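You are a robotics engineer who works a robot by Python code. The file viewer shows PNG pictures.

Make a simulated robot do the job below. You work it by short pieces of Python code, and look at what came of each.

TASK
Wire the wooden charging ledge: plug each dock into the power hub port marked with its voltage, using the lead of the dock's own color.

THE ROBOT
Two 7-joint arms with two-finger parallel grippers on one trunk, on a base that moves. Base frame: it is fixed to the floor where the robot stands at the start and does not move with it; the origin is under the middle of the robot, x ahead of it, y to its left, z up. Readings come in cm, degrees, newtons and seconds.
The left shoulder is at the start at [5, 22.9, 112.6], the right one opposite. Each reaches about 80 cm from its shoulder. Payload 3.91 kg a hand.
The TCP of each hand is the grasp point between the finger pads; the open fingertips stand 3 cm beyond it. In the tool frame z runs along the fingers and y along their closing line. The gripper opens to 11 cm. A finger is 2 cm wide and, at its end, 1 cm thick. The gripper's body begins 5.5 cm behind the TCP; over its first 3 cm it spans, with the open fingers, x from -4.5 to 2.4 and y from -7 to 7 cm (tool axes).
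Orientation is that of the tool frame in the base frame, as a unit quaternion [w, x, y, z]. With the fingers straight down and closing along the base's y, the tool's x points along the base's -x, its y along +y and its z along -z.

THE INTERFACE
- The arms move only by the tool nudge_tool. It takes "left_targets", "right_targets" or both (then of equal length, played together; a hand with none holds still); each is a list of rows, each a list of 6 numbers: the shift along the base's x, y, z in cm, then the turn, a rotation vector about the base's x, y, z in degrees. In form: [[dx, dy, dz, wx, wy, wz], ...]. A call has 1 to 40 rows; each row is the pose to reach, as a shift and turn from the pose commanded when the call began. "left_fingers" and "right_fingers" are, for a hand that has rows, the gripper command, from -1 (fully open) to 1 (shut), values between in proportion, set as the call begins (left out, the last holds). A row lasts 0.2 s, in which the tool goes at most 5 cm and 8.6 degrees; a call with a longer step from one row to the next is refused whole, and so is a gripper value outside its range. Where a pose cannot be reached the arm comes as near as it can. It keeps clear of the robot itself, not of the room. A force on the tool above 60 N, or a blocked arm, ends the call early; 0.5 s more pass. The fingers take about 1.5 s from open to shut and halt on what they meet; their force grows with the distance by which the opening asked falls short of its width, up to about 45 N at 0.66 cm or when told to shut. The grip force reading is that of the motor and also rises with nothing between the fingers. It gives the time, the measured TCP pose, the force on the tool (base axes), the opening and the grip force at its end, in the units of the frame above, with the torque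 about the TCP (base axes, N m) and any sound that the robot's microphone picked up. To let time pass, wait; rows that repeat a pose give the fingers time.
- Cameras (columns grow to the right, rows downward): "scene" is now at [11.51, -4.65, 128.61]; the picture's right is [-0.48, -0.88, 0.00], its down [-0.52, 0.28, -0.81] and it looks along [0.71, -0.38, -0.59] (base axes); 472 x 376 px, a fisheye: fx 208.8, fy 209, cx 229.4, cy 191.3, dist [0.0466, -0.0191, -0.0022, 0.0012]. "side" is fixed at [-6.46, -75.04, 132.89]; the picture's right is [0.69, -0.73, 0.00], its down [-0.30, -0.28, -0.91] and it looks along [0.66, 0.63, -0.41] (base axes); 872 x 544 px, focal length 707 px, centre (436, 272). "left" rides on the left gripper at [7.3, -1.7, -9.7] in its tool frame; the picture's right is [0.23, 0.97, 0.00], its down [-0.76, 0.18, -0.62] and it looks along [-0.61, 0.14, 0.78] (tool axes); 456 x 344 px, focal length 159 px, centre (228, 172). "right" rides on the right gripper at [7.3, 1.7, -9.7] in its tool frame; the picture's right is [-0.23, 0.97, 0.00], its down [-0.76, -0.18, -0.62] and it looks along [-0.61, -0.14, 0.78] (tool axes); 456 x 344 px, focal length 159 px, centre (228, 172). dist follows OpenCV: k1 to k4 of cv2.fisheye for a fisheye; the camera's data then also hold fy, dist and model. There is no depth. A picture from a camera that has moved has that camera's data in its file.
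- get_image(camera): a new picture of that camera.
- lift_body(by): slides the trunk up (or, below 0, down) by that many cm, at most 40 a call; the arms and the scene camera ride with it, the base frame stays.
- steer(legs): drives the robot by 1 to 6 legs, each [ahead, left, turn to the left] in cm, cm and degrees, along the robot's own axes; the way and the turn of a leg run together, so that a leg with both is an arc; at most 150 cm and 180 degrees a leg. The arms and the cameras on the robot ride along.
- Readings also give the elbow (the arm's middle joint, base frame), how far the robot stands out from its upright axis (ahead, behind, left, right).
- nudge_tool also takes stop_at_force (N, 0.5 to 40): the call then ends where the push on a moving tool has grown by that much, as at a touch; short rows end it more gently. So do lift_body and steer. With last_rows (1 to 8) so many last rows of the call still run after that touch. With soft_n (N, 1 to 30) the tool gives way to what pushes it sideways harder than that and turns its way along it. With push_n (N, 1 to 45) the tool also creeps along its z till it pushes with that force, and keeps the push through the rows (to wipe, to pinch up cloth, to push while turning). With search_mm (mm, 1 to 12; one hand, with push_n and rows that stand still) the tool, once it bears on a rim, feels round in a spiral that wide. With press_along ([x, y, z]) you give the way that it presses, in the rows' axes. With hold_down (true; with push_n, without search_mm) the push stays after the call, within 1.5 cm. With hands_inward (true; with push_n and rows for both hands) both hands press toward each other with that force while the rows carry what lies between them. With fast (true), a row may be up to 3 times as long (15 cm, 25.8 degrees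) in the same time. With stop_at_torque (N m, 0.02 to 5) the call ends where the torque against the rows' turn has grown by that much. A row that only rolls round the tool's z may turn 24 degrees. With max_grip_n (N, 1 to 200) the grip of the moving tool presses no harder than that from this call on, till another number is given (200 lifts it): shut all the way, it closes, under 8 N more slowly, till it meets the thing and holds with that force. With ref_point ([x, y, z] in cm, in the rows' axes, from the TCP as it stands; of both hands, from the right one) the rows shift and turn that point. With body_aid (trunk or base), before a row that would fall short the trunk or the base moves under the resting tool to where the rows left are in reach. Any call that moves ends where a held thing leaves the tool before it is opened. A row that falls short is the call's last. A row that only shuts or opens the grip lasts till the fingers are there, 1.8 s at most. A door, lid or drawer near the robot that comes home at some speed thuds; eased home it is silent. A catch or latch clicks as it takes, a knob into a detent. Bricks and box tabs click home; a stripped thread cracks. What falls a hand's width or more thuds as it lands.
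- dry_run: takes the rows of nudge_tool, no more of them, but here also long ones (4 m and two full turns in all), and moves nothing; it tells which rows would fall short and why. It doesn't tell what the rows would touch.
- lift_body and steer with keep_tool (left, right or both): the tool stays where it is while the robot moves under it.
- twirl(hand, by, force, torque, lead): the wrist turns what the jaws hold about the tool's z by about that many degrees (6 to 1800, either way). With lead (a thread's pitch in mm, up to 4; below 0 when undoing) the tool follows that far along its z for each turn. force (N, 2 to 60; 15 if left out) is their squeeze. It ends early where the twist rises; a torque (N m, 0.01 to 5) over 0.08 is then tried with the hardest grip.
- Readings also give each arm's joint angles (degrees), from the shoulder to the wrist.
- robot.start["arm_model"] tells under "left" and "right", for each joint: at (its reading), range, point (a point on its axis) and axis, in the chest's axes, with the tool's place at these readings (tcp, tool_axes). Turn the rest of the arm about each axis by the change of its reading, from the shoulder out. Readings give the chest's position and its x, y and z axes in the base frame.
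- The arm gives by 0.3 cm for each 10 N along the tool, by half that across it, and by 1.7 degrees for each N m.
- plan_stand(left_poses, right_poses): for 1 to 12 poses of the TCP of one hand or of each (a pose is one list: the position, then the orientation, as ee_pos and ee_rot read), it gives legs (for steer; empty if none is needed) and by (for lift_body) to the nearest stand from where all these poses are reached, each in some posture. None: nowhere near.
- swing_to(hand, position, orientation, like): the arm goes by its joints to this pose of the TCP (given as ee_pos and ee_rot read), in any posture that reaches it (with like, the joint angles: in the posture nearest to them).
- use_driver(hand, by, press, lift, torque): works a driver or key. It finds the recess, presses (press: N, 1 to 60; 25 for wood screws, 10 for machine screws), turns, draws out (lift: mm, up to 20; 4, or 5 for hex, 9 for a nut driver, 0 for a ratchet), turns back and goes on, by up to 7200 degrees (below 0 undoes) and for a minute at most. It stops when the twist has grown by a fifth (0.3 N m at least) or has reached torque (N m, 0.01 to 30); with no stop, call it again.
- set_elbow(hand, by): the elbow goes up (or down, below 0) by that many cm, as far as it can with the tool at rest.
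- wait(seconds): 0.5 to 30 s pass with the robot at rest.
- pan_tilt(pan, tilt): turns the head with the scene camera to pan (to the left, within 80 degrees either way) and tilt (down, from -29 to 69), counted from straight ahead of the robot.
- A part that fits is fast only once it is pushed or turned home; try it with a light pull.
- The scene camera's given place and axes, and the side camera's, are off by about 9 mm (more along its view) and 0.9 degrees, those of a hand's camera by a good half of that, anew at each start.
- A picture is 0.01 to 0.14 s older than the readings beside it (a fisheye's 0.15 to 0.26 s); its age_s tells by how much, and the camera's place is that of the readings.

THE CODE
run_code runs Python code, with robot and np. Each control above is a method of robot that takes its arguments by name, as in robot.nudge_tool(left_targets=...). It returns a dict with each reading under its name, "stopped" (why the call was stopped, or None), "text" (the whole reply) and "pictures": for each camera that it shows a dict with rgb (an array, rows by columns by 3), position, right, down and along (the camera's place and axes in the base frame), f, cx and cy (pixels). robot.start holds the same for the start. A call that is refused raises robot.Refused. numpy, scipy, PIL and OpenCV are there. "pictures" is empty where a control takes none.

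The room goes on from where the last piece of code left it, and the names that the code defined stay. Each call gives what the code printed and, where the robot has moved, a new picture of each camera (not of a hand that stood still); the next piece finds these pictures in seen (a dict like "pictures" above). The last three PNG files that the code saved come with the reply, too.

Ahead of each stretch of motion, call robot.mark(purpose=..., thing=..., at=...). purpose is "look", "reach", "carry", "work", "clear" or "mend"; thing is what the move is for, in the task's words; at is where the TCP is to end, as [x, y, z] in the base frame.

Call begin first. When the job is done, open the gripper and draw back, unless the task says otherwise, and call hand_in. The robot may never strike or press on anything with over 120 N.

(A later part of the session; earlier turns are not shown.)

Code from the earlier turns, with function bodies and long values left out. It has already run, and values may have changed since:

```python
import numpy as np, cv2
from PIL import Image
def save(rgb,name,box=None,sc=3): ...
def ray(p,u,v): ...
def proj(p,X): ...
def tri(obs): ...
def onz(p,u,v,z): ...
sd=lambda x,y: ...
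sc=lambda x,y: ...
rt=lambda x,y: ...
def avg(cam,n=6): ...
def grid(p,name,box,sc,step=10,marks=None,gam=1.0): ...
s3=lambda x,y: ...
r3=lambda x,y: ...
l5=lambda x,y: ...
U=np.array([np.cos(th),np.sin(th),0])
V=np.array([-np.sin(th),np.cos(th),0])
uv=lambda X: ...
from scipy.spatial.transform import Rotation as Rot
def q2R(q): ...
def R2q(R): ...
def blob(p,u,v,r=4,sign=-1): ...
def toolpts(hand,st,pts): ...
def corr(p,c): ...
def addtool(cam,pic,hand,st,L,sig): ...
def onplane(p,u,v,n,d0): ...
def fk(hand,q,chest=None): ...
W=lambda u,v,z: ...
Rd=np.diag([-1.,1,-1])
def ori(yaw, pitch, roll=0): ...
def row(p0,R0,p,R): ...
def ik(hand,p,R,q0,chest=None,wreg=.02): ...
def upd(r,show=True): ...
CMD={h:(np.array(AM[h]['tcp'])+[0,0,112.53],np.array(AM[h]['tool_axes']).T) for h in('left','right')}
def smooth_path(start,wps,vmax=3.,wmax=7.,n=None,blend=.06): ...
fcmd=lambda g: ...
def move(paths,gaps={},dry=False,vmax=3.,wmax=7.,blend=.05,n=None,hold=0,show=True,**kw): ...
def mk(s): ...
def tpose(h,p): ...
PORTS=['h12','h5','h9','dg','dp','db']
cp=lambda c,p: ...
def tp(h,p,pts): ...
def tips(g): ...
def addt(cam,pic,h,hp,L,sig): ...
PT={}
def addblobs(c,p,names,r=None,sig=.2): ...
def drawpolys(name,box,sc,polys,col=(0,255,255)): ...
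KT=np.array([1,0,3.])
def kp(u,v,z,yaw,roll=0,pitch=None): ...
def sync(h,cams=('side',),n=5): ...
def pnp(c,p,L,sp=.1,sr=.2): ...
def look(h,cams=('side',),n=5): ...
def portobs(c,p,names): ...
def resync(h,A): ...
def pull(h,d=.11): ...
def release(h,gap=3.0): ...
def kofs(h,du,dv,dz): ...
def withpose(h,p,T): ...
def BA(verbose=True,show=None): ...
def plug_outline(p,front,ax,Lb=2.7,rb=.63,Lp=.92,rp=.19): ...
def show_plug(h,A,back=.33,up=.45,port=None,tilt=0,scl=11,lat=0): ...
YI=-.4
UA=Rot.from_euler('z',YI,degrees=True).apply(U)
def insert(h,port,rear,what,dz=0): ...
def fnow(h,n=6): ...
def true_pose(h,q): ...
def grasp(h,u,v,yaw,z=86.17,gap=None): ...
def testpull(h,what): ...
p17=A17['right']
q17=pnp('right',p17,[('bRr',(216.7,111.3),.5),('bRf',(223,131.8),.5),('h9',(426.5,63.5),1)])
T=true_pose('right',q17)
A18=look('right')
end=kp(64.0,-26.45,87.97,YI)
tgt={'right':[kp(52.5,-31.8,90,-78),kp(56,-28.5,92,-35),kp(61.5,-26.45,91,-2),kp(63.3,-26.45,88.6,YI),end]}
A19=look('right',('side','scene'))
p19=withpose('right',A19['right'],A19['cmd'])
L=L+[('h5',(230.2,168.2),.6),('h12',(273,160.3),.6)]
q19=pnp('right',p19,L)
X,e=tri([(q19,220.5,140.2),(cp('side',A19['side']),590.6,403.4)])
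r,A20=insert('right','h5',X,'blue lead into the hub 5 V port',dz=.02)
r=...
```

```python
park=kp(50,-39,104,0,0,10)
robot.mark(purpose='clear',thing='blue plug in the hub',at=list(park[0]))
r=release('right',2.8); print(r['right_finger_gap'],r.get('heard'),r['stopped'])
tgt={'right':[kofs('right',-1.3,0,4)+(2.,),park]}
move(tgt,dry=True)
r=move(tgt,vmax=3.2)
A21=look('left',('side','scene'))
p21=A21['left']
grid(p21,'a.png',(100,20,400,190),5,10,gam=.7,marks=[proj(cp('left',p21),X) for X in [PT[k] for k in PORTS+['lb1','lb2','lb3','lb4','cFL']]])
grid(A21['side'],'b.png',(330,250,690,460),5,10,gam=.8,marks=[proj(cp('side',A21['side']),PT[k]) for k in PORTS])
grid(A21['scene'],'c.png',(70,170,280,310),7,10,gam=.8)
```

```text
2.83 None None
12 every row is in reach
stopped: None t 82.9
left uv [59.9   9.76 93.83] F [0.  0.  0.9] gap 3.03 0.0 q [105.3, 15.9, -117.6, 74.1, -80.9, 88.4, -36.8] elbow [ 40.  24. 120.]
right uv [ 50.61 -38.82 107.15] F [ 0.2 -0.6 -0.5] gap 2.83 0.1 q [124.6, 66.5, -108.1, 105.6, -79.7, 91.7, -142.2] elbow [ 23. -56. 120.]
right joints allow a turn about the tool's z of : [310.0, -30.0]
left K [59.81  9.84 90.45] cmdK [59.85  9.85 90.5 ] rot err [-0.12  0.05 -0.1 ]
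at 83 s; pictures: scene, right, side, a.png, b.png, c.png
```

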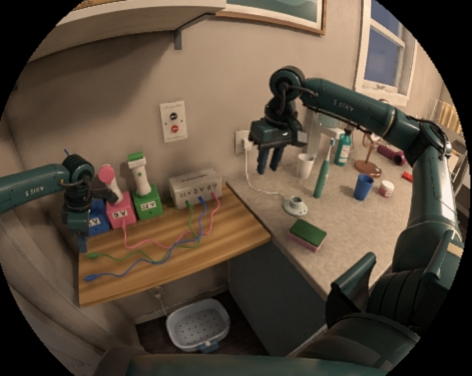

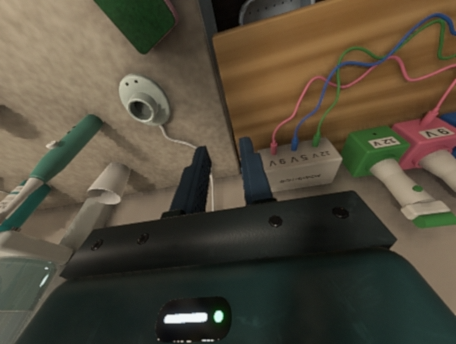

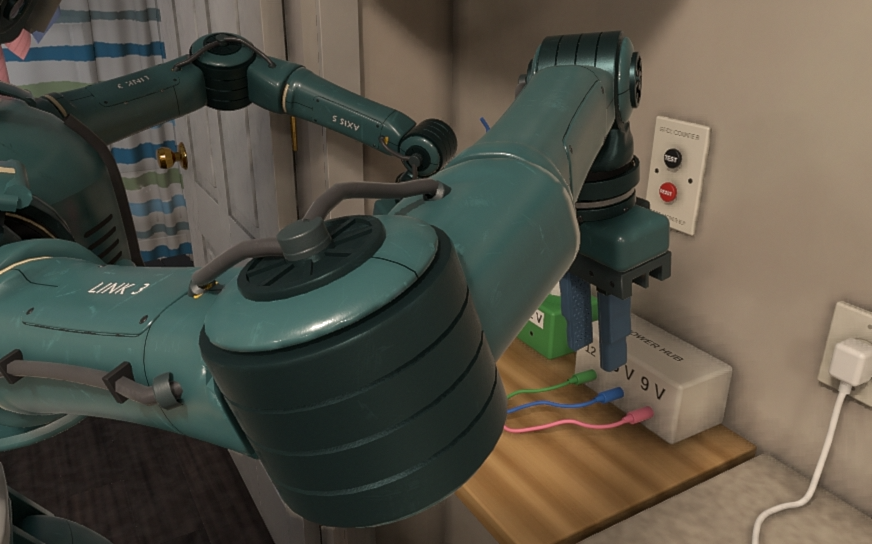

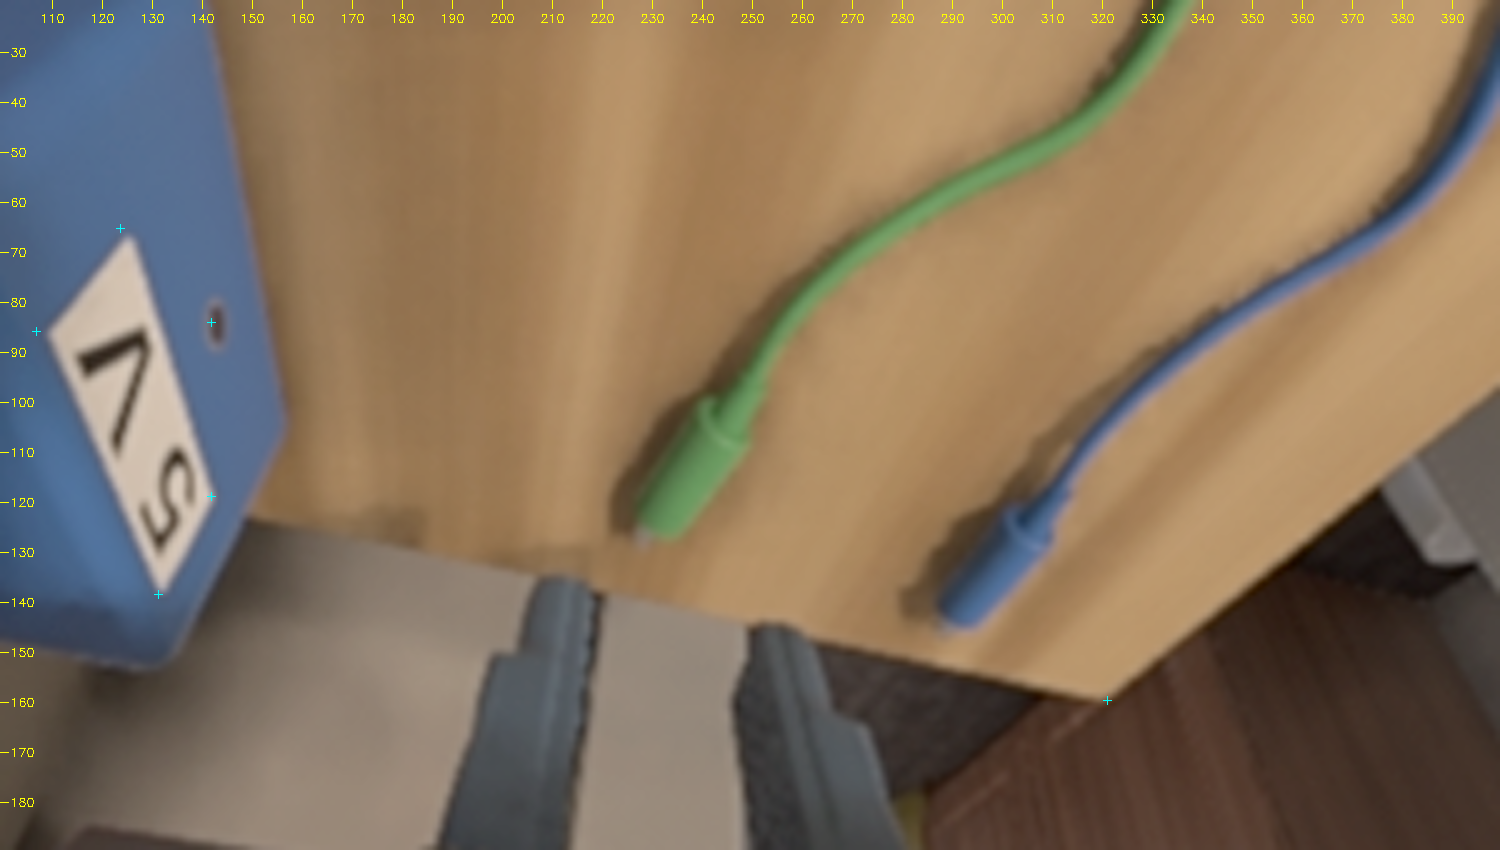

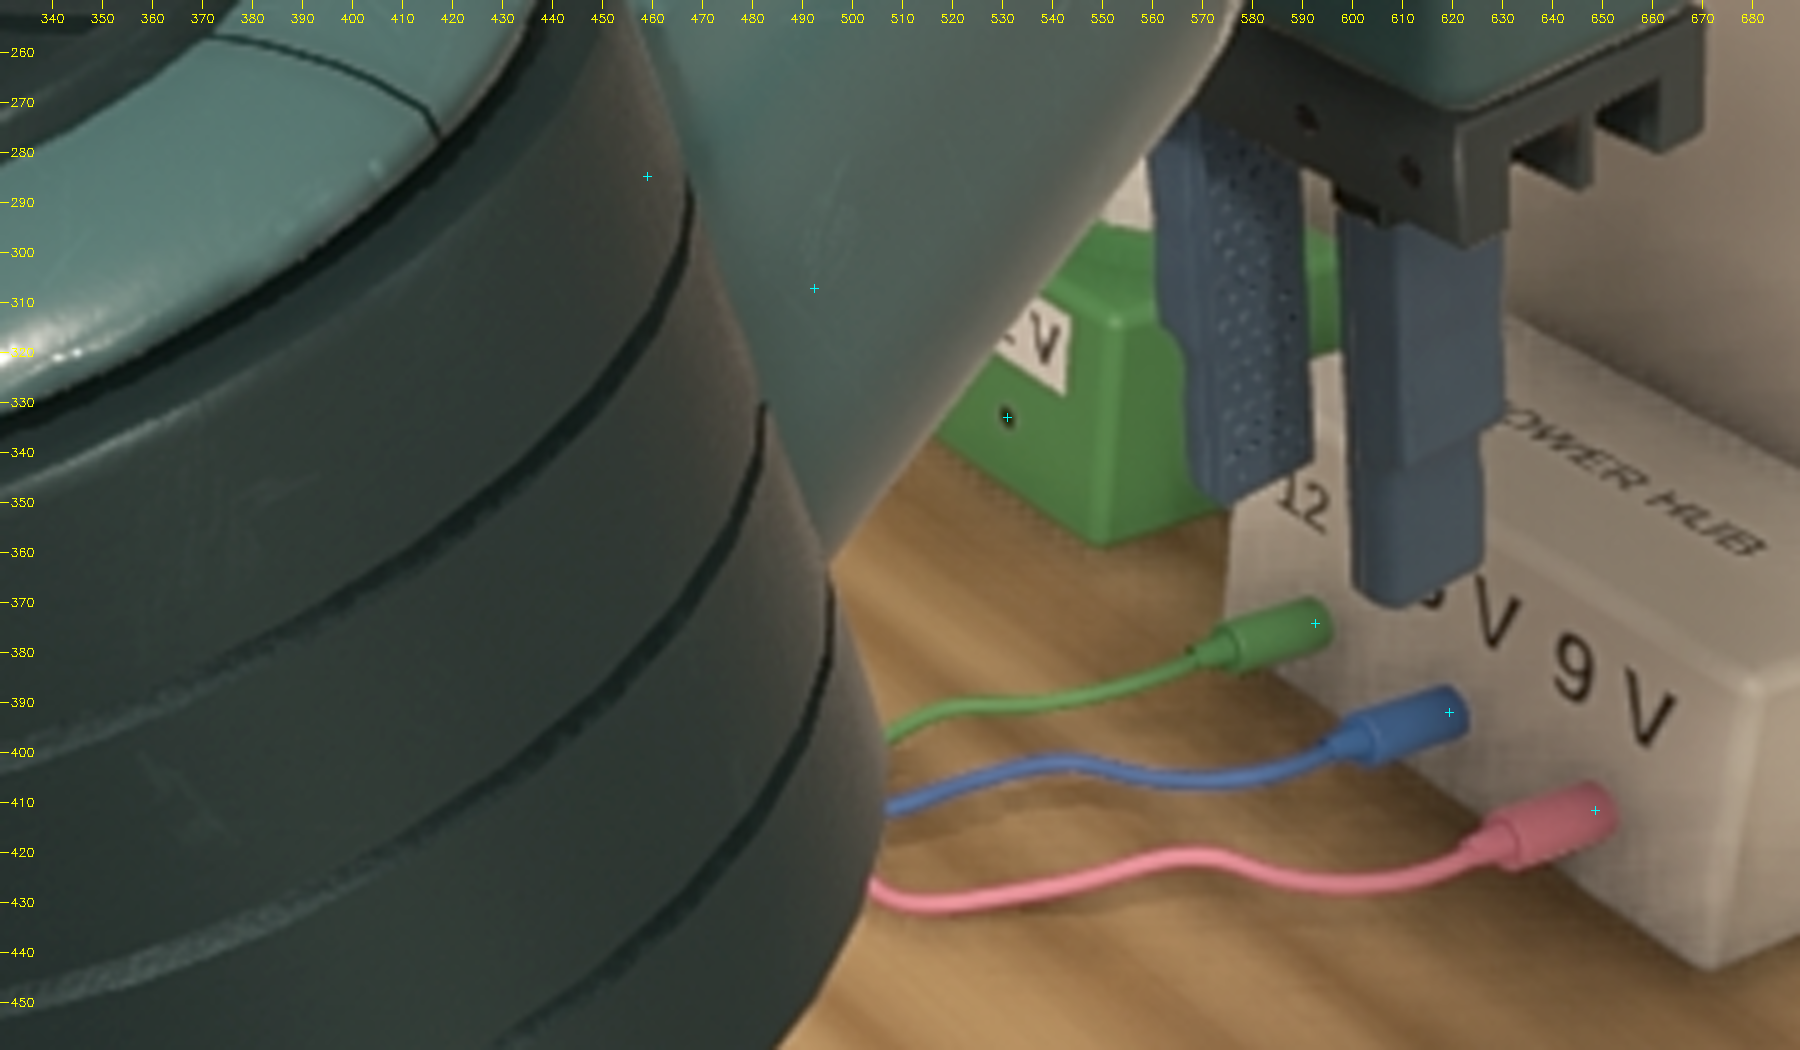

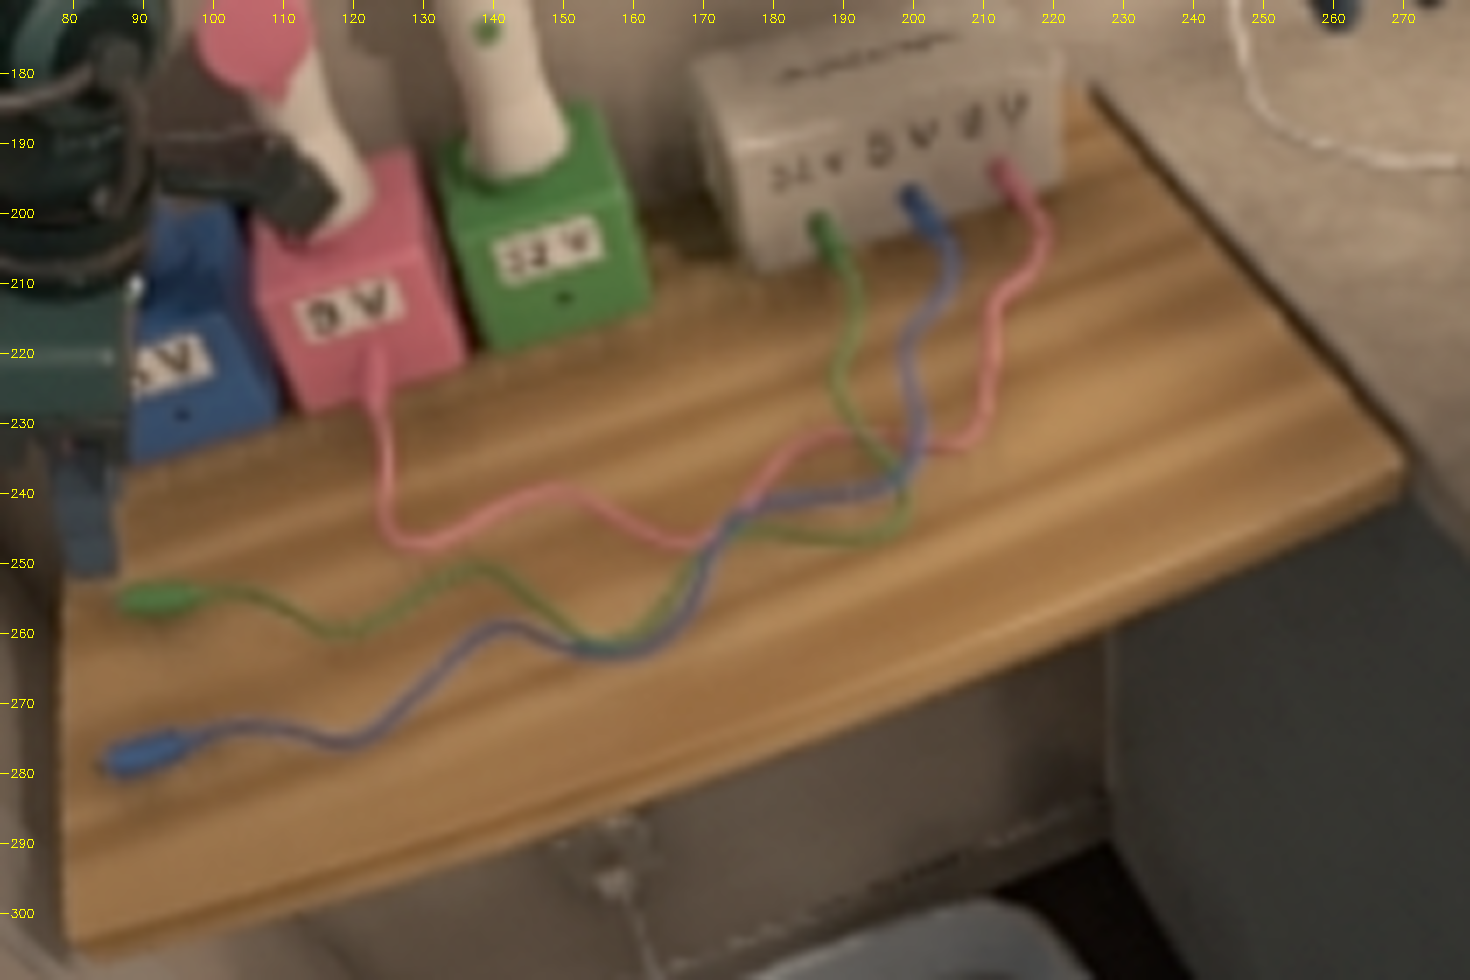

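```python
q21=pnp('left',p21,[('db',blob(p21,142.8,84.5,5),.3),('lb1',(125.3,66),.8),('lb2',(108.8,86.2),.8),('lb3',(131.8,138.5),.8),('lb4',(142.4,118.7),.8),('cFL',(321,160),.8)])
T=true_pose('left',q21); print('true K',uv(T[0]+T[1]@KT).round(2),np.round(row(*CMD['left'],*T),2))
Xr=onz(q21,244.3,104.2,86.64); Xf=onz(q21,231.8,123.5,86.64); a=uv(Xf-Xr); yw=np.degrees(np.arctan2(a[1],a[0])); print(uv(Xr).round(2),uv(Xf).round(2),yw,np.linalg.norm(a))
assert 65<yw<95 and abs(np.linalg.norm(a)-2.7)<.4 and np.linalg.norm(T[0]-CMD['left'][0])<.3
CMD['left']=((T[0]+CMD['left'][0])/2,CMD['left'][1])
PI=23
ax=(Xf-Xr)/np.linalg.norm(Xf-Xr); K=uv((Xr+Xf)/2-ax*(1.35-.38)); print(K)
robot.mark(purpose='reach',thing='green lead, left plug',at=list(kp(K[0],K[1],86.1,yw)[0]))
r=grasp('left',K[0],K[1],yw,z=86.08)
A22=look('left')
def show1(h,A,back=.38,up=.5,T=None,scl=12):
    t,R=T or A['cmd']; Rp=R@Rd.T@Rot.from_euler('y',PI,degrees=True).as_matrix()
    ax=Rp[:,0]; rear=t+R@KT-back*ax+up*Rp[:,2]
    q=cp(h,withpose(h,A[h],(t,R))); box=(195,115,275,185); nm='a.png'
    grid(A[h],nm,box,scl,10,gam=.7,marks=[proj(q,PT[k]) for k in PORTS]); drawpolys(nm,box,scl,plug_outline(q,rear+2.7*ax,ax))
    ov=np.array(Image.open(nm)); grid(A[h],nm,box,scl,10,gam=.7); Image.fromarray(np.hstack([np.array(Image.open(nm)),ov])).save(nm)
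    print('model rear px',proj(q,rear).round(1),uv(rear).round(2))
    grid(A[h],'b.png',(0,60,456,230),4,20,gam=.7,marks=[proj(q,PT[k]) for k in PORTS+['lb1','lb2','lb3','lb4','cFL']])
show1('left',A22)
```

```text
before [-4.1 -1.5 -2.1 -1.  -2.5 -0.6 -0.8 -0.  -0.8  0.1 -0.1 -0.4] after [-0.3 -0.1 -0.2 -0.2 -0.2  0.1  0.6  0.1  0.5  0.4  0.1 -0.1] x [-0.04  0.   -0.06  0.05 -0.02 -0.07]
true K [59.87  9.8  90.48] [-0.   -0.05 -0.02 -0.17 -0.02 -0.08]
[59.39  8.7  86.64] [60.03 11.4  86.64] 76.77647085074864 2.778989589593595
[59.48984157  9.10431349 86.64      ]
down None [ 0.1  0.9 -0.5]
stopped: None t 85.4
left uv [59.4   8.82 89.35] F [-0.3 -0.2 -0.4] gap 1.13 45.1 q [102.1, 14.4, -120.2, 78.2, -88.1, 83.1, -42.0] elbow [ 41.  24. 118.]
right uv [ 50.65 -38.8  107.13] F [-0.3 -0.2  0.4] gap 2.83 0.1 q [124.5, 66.4, -108.2, 105.5, -79.7, 91.7, -142.2] elbow [ 23. -56. 120.]
left_mean force : [0.0, -0.12, -0.16]
right_mean force : [-0.08, -0.26, 0.25]
left joints allow a turn about the tool's z of : [130.0, -210.0]
left K [59.61  9.19 86.21] cmdK [59.49  9.1  86.08] rot err [-0.06 -0.03  0.03]
model rear px [235.2 141.2] [59.4   8.73 86.58]
at 85 s; pictures: scene, left, side, a.png, b.png
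```

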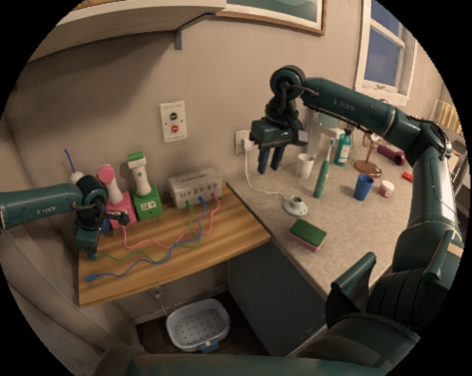

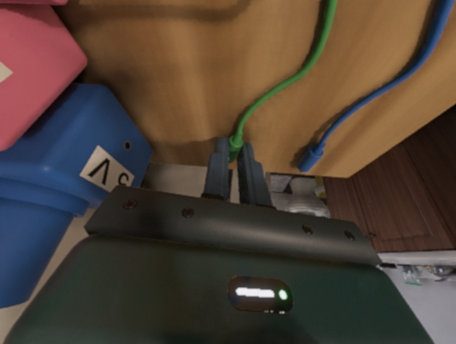

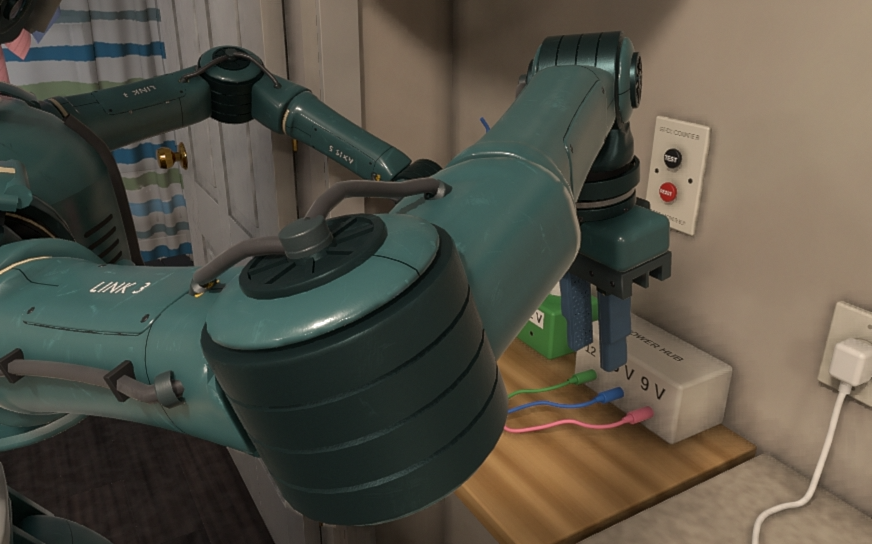

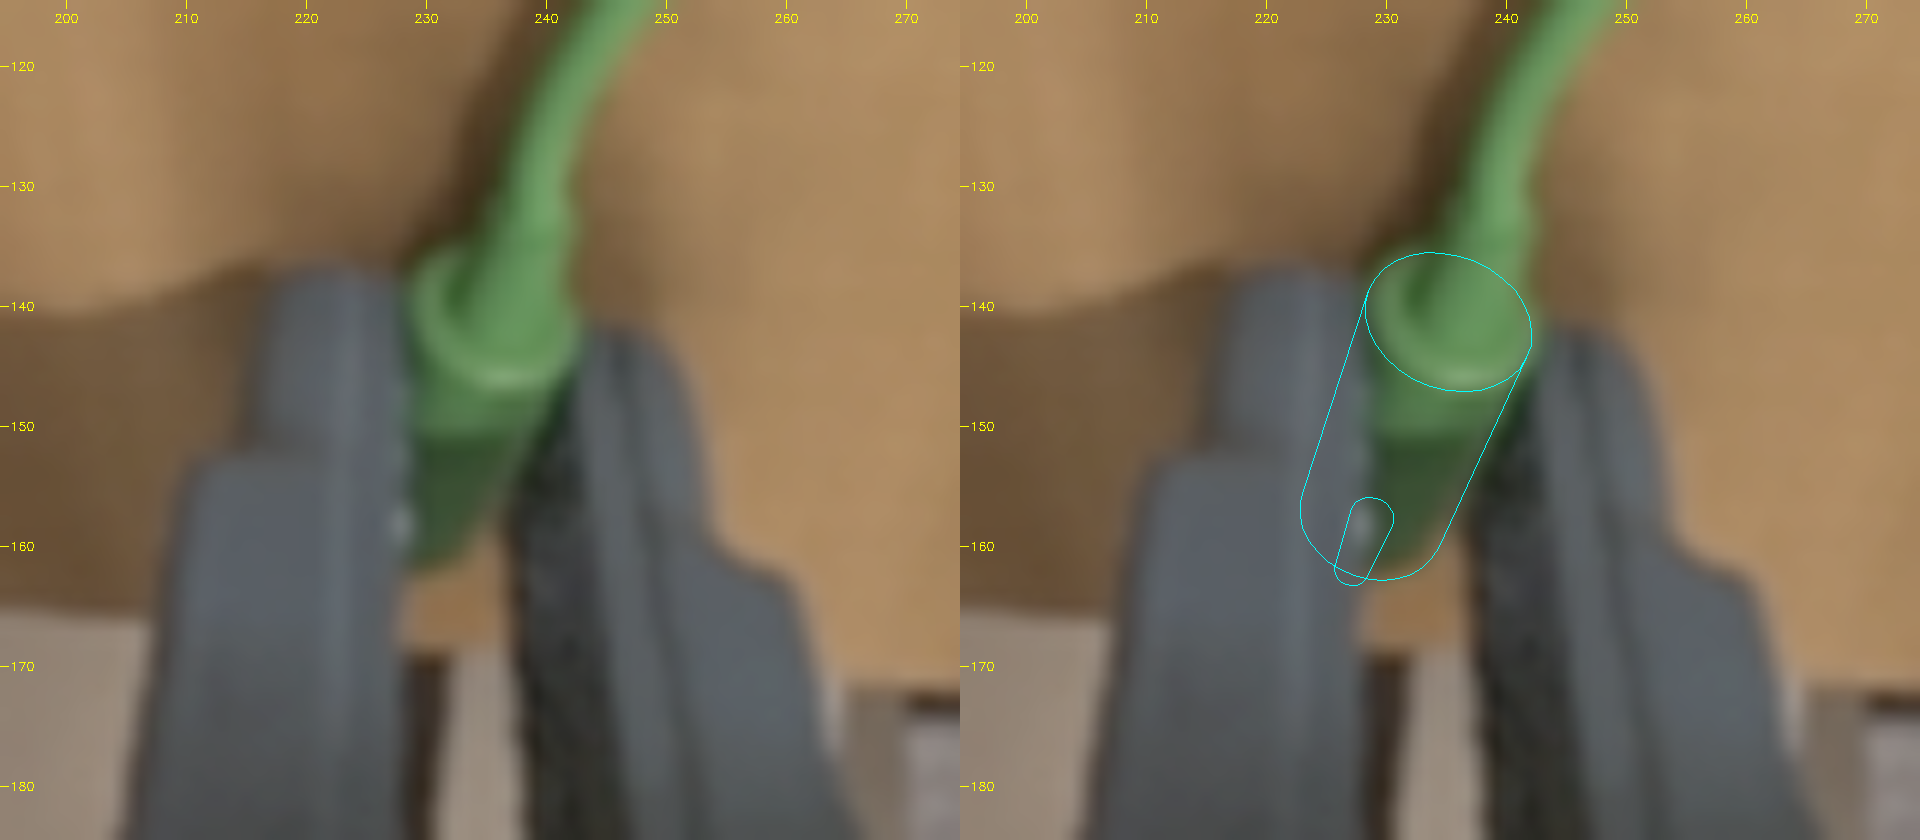

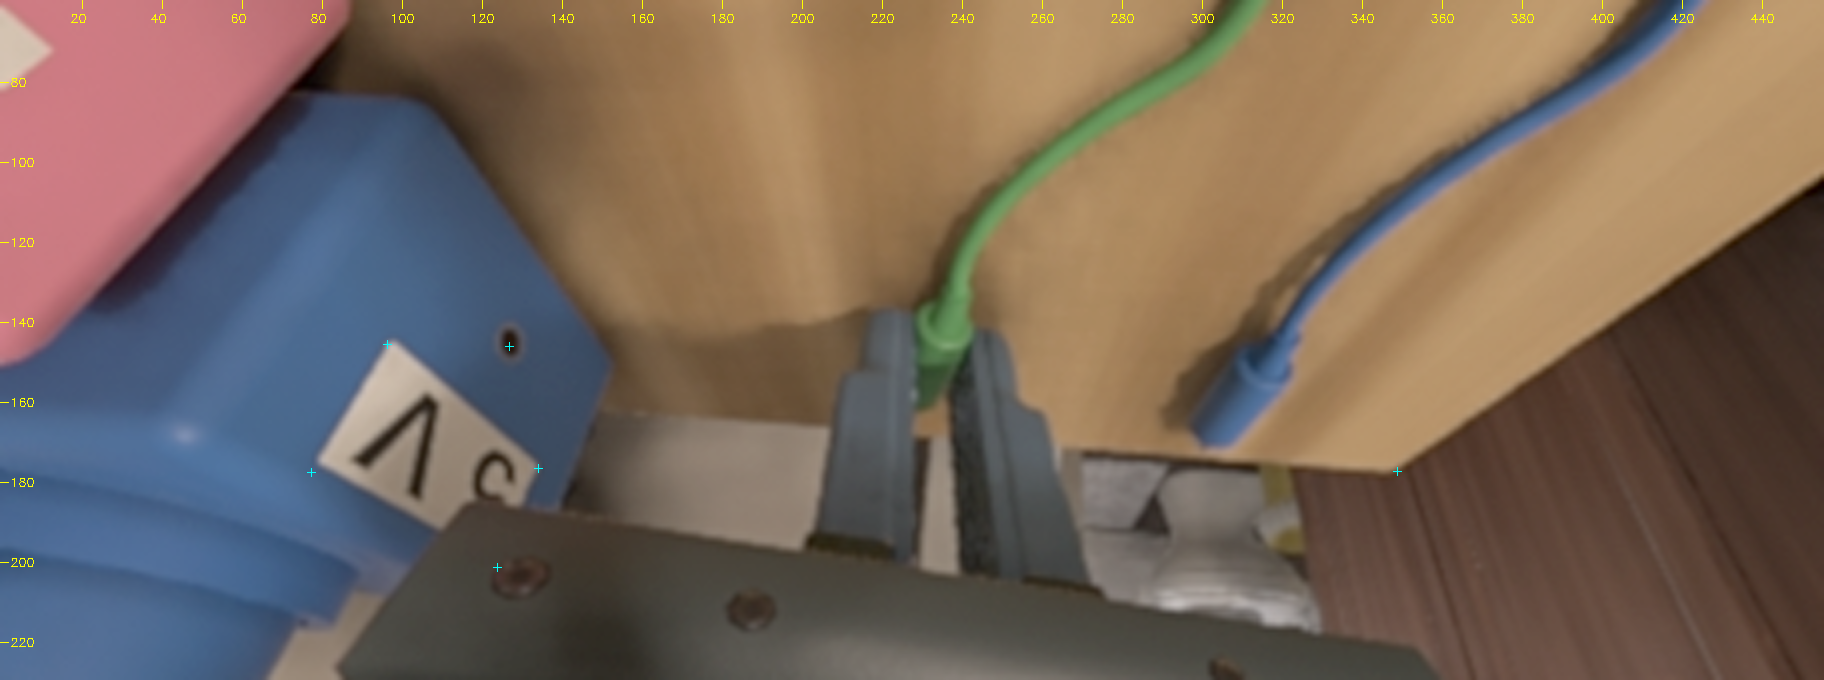

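```python
end=kp(64.15,-10.03,87.87,YI)
robot.mark(purpose='carry',thing='green lead, plug for the green dock',at=list(end[0]))
tgt={'left':[kp(59,8.3,90.3,68),kp(58.5,1.5,94,28),kp(61,-9.3,92,1),kp(63,-10.03,88.5,YI),end]}
move({'left':tgt['left']+[kp(66,-10.03,88.2,YI,0,14)]},dry=True)
r=move(tgt,vmax=2.2,blend=.04)
A23=look('left',('side','scene','right'))
show1('left',A23,back=.42,up=.47)
p23=withpose('left',A23['left'],A23['cmd']); L=portobs('left',p23,['db'])
grid(A23['side'],'c.png',(490,305,560,365),14,10,gam=.7)
```

```text
17 every row is in reach
stopped: None t 89.4
left uv [63.91 -9.98 91.13] F [ 0.2 -0.   0. ] gap 1.11 45.6 q [97.9, -2.2, -111.5, 64.5, -95.3, 65.1, -109.7] elbow [ 42.  15. 116.]
right uv [ 50.65 -38.8  107.13] F [-0.8 -0.  -0.3] gap 2.83 0.1 q [124.6, 66.4, -108.2, 105.5, -79.6, 91.7, -142.2] elbow [ 23. -56. 120.]
left joints allow a turn about the tool's z of : [60.0, -280.0]
left K [ 64.3  -10.18  87.94] cmdK [ 64.15 -10.03  87.87] rot err [0.18 0.   0.04]
model rear px [235.4 140.6] [ 63.73 -10.03  88.34]
left db [364.9  189.96] [ 0.22 -1.4 ]
at 89 s; pictures: scene, left, side, a.png, b.png, c.png
```

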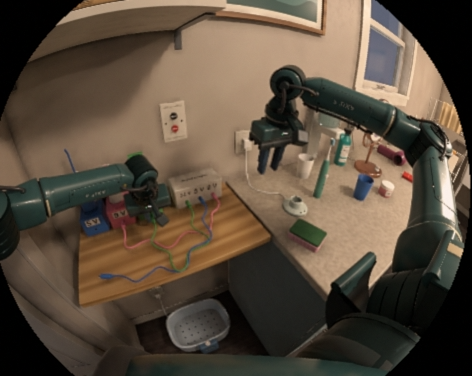

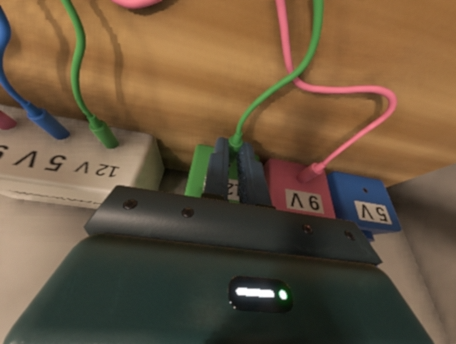

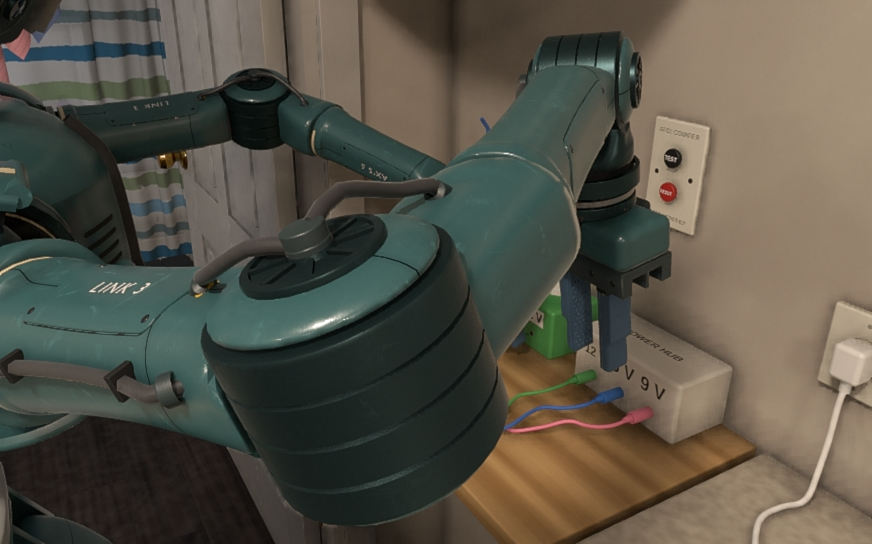

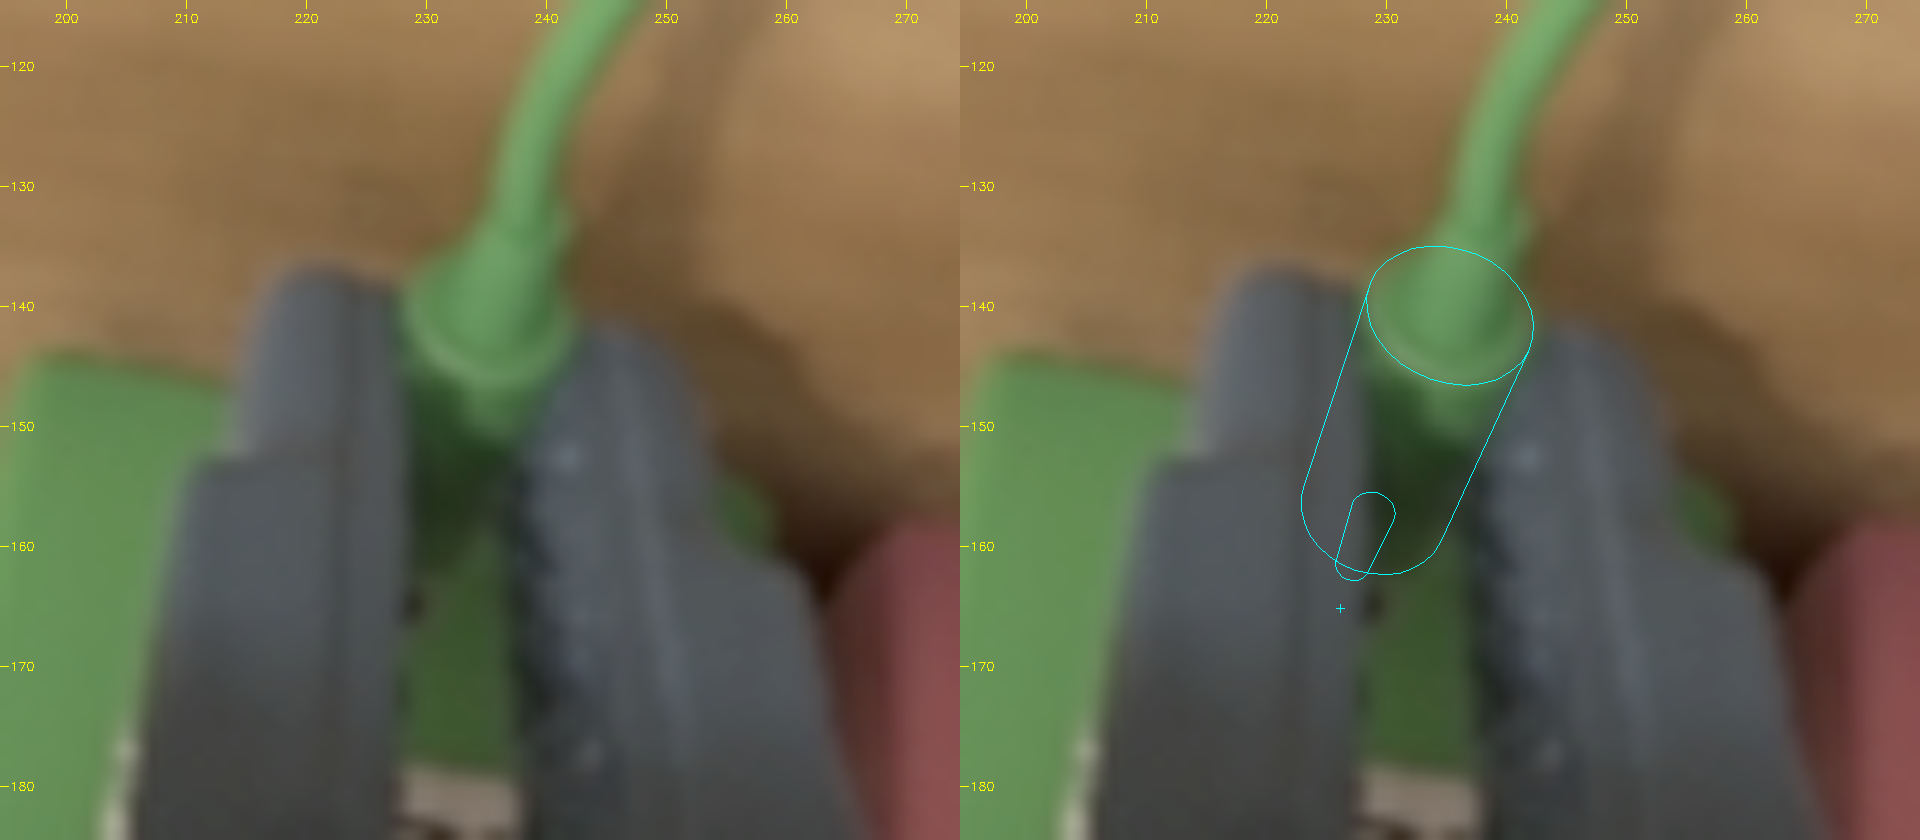

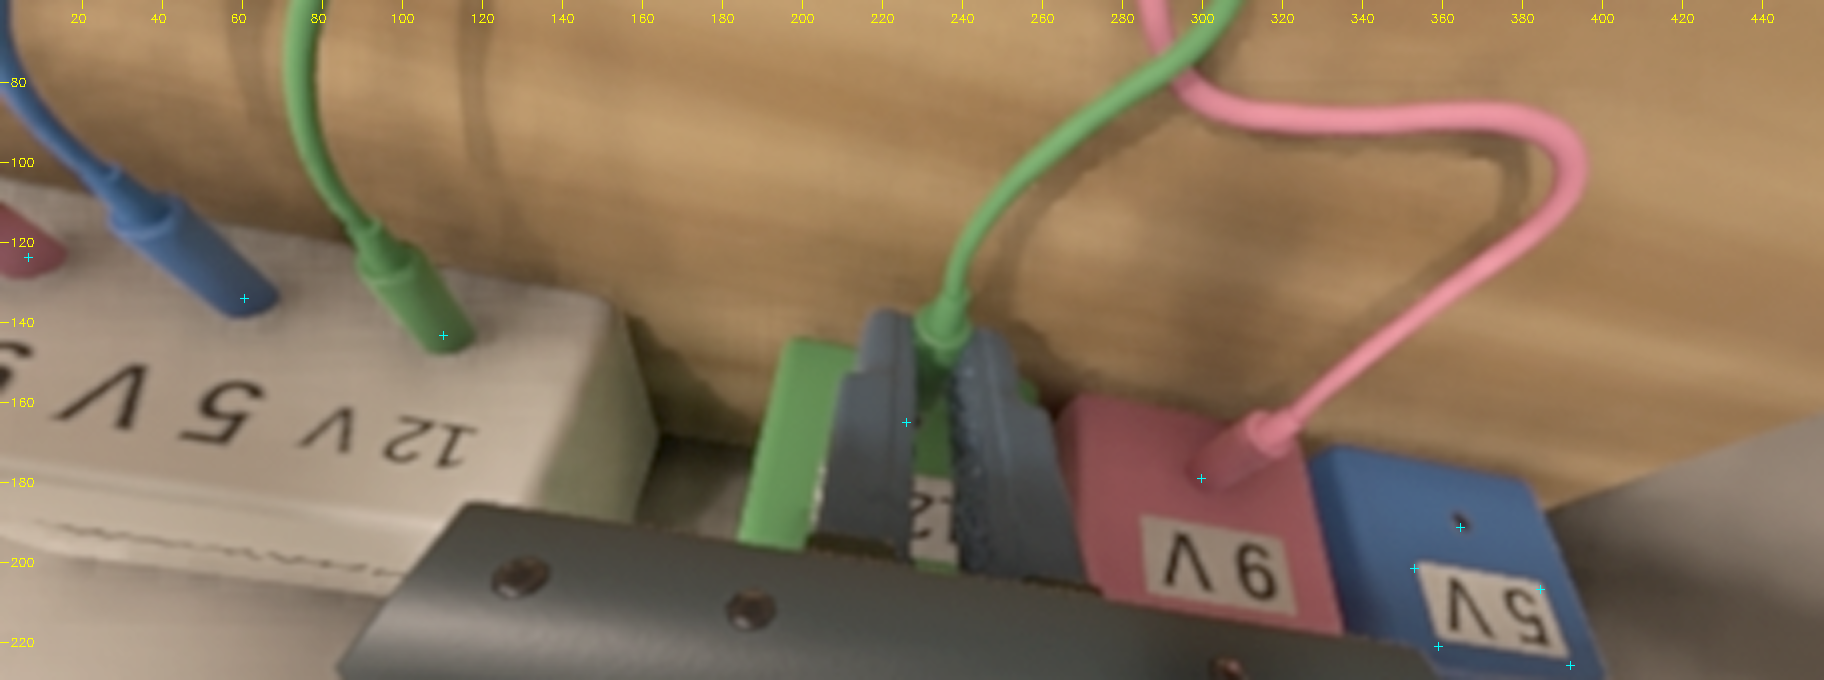

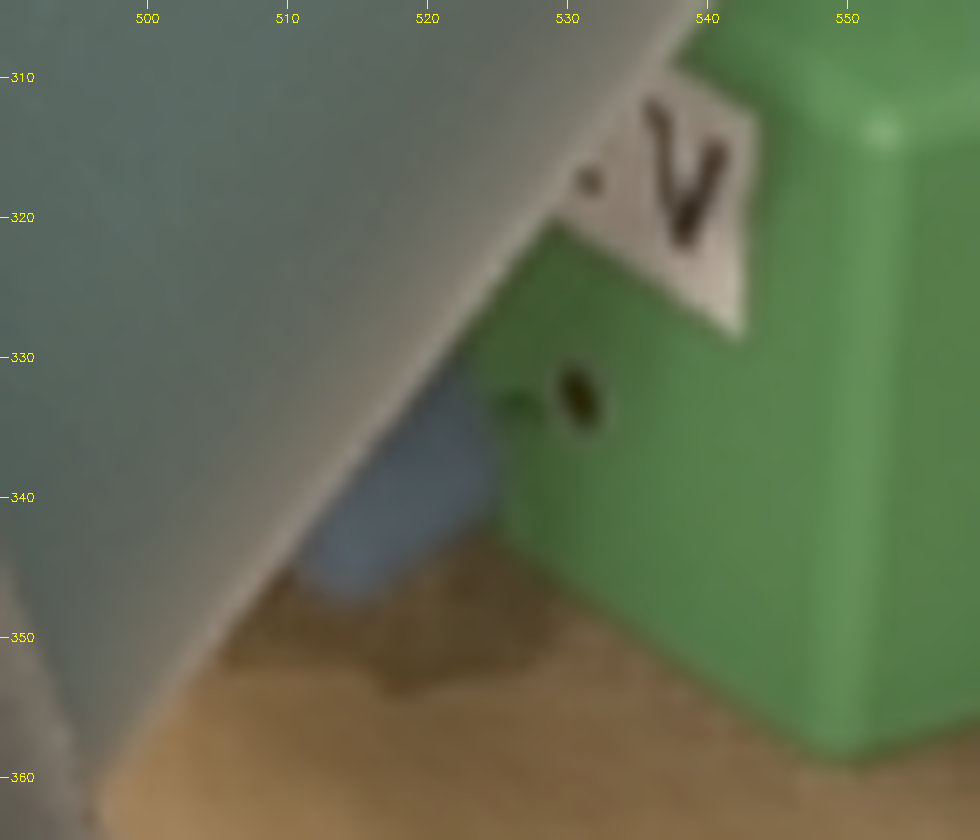

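```python
L=L+[('dg',(226.9,164.9),.5),('h12',(111,142.8),.6),('h5',(60.8,133.8),.7),('dp',(300.8,178),.8)]
q23=pnp('left',p23,L)
T=true_pose('left',q23); Kt=uv(T[0]+T[1]@KT); print('true K',Kt.round(2))
X=onplane(q23,235.4,140.7,U,Kt[0]-.42); print('rear',uv(X).round(2))
tip=onplane(cp('side',A23['side']),528.2,334.2,V,uv(X)[1]); print('tip from side',uv(tip).round(2))
X2=tip-3.62*UA; assert np.linalg.norm(X2-X)<.35
X=(X+X2)/2
r,A24=insert('left','dg',X,'green lead into the green dock')
show1('left',A24,back=.42,up=.47)
if r.get('heard') and 'snap' in str(r['heard']): r=testpull('left','green plug in the green dock')
sc24=avg('scene'); grid(sc24,'c.png',(70,170,280,310),7,10,gam=.8)
```

```text
before [-0.7  4.7 -1.4  0.7 -1.2  1.  -0.4  0.3 -1.2  1.4] after [ 0.3  0.6 -0.4 -0.9 -0.2  0.3  0.3 -0.1 -0.7  0.1] x [-0.07  0.05 -0.02 -0.11  0.03  0.19]
true K [ 64.19 -10.07  87.95]
rear [ 63.77 -10.06  88.43]
tip from side [ 67.56 -10.06  88.36]
to mouth [ 0.62  0.05 -0.  ]
F [ 0.4 -0.1 -0.5]
stopped: stopped in row 4 (left hand): it sank and bears again, or is held from two sides; the commanded pose is now the measured one t 93.5
left uv [65.63 -9.96 91.13] F [-3.2  1.   0.5] gap 1.11 45.3 q [95.8, -5.1, -109.8, 54.5, -91.5, 67.6, -118.0] elbow [ 42.  13. 115.]
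right uv [ 50.61 -38.79 107.15] F [ 0.5 -0.5  0.1] gap 2.83 0.1 q [124.5, 66.4, -108.2, 105.5, -79.6, 91.7, -142.2] elbow [ 23. -56. 120.]
left_mean force : [-6.46, 2.75, 0.96]
right_mean force : [0.06, -0.04, -0.05]
left joints allow a turn about the tool's z of : [50.0, -290.0]
the left tool went since the first touch : [0.74, -0.26, 0.14]
heard : snap
stopped in row 4 (left hand) : it sank and bears again, or is held from two sides; the commanded pose is now the measured one
left K [ 65.75 -10.    88.03] cmdK [64.77 -9.98 87.87] rot err [1.69 2.68 0.38]
model rear px [235.4 140.6] [65.34 -9.96 88.49]
F before [-3.2  1.   0.5] d 0.23
pull: mean F [0.2 1.1 1.8] end F [1.1 0.9 2. ] pos [65.62 -9.96 91.11] heard None None
at 94 s; pictures: scene, left, side, a.png, b.png, c.png
```

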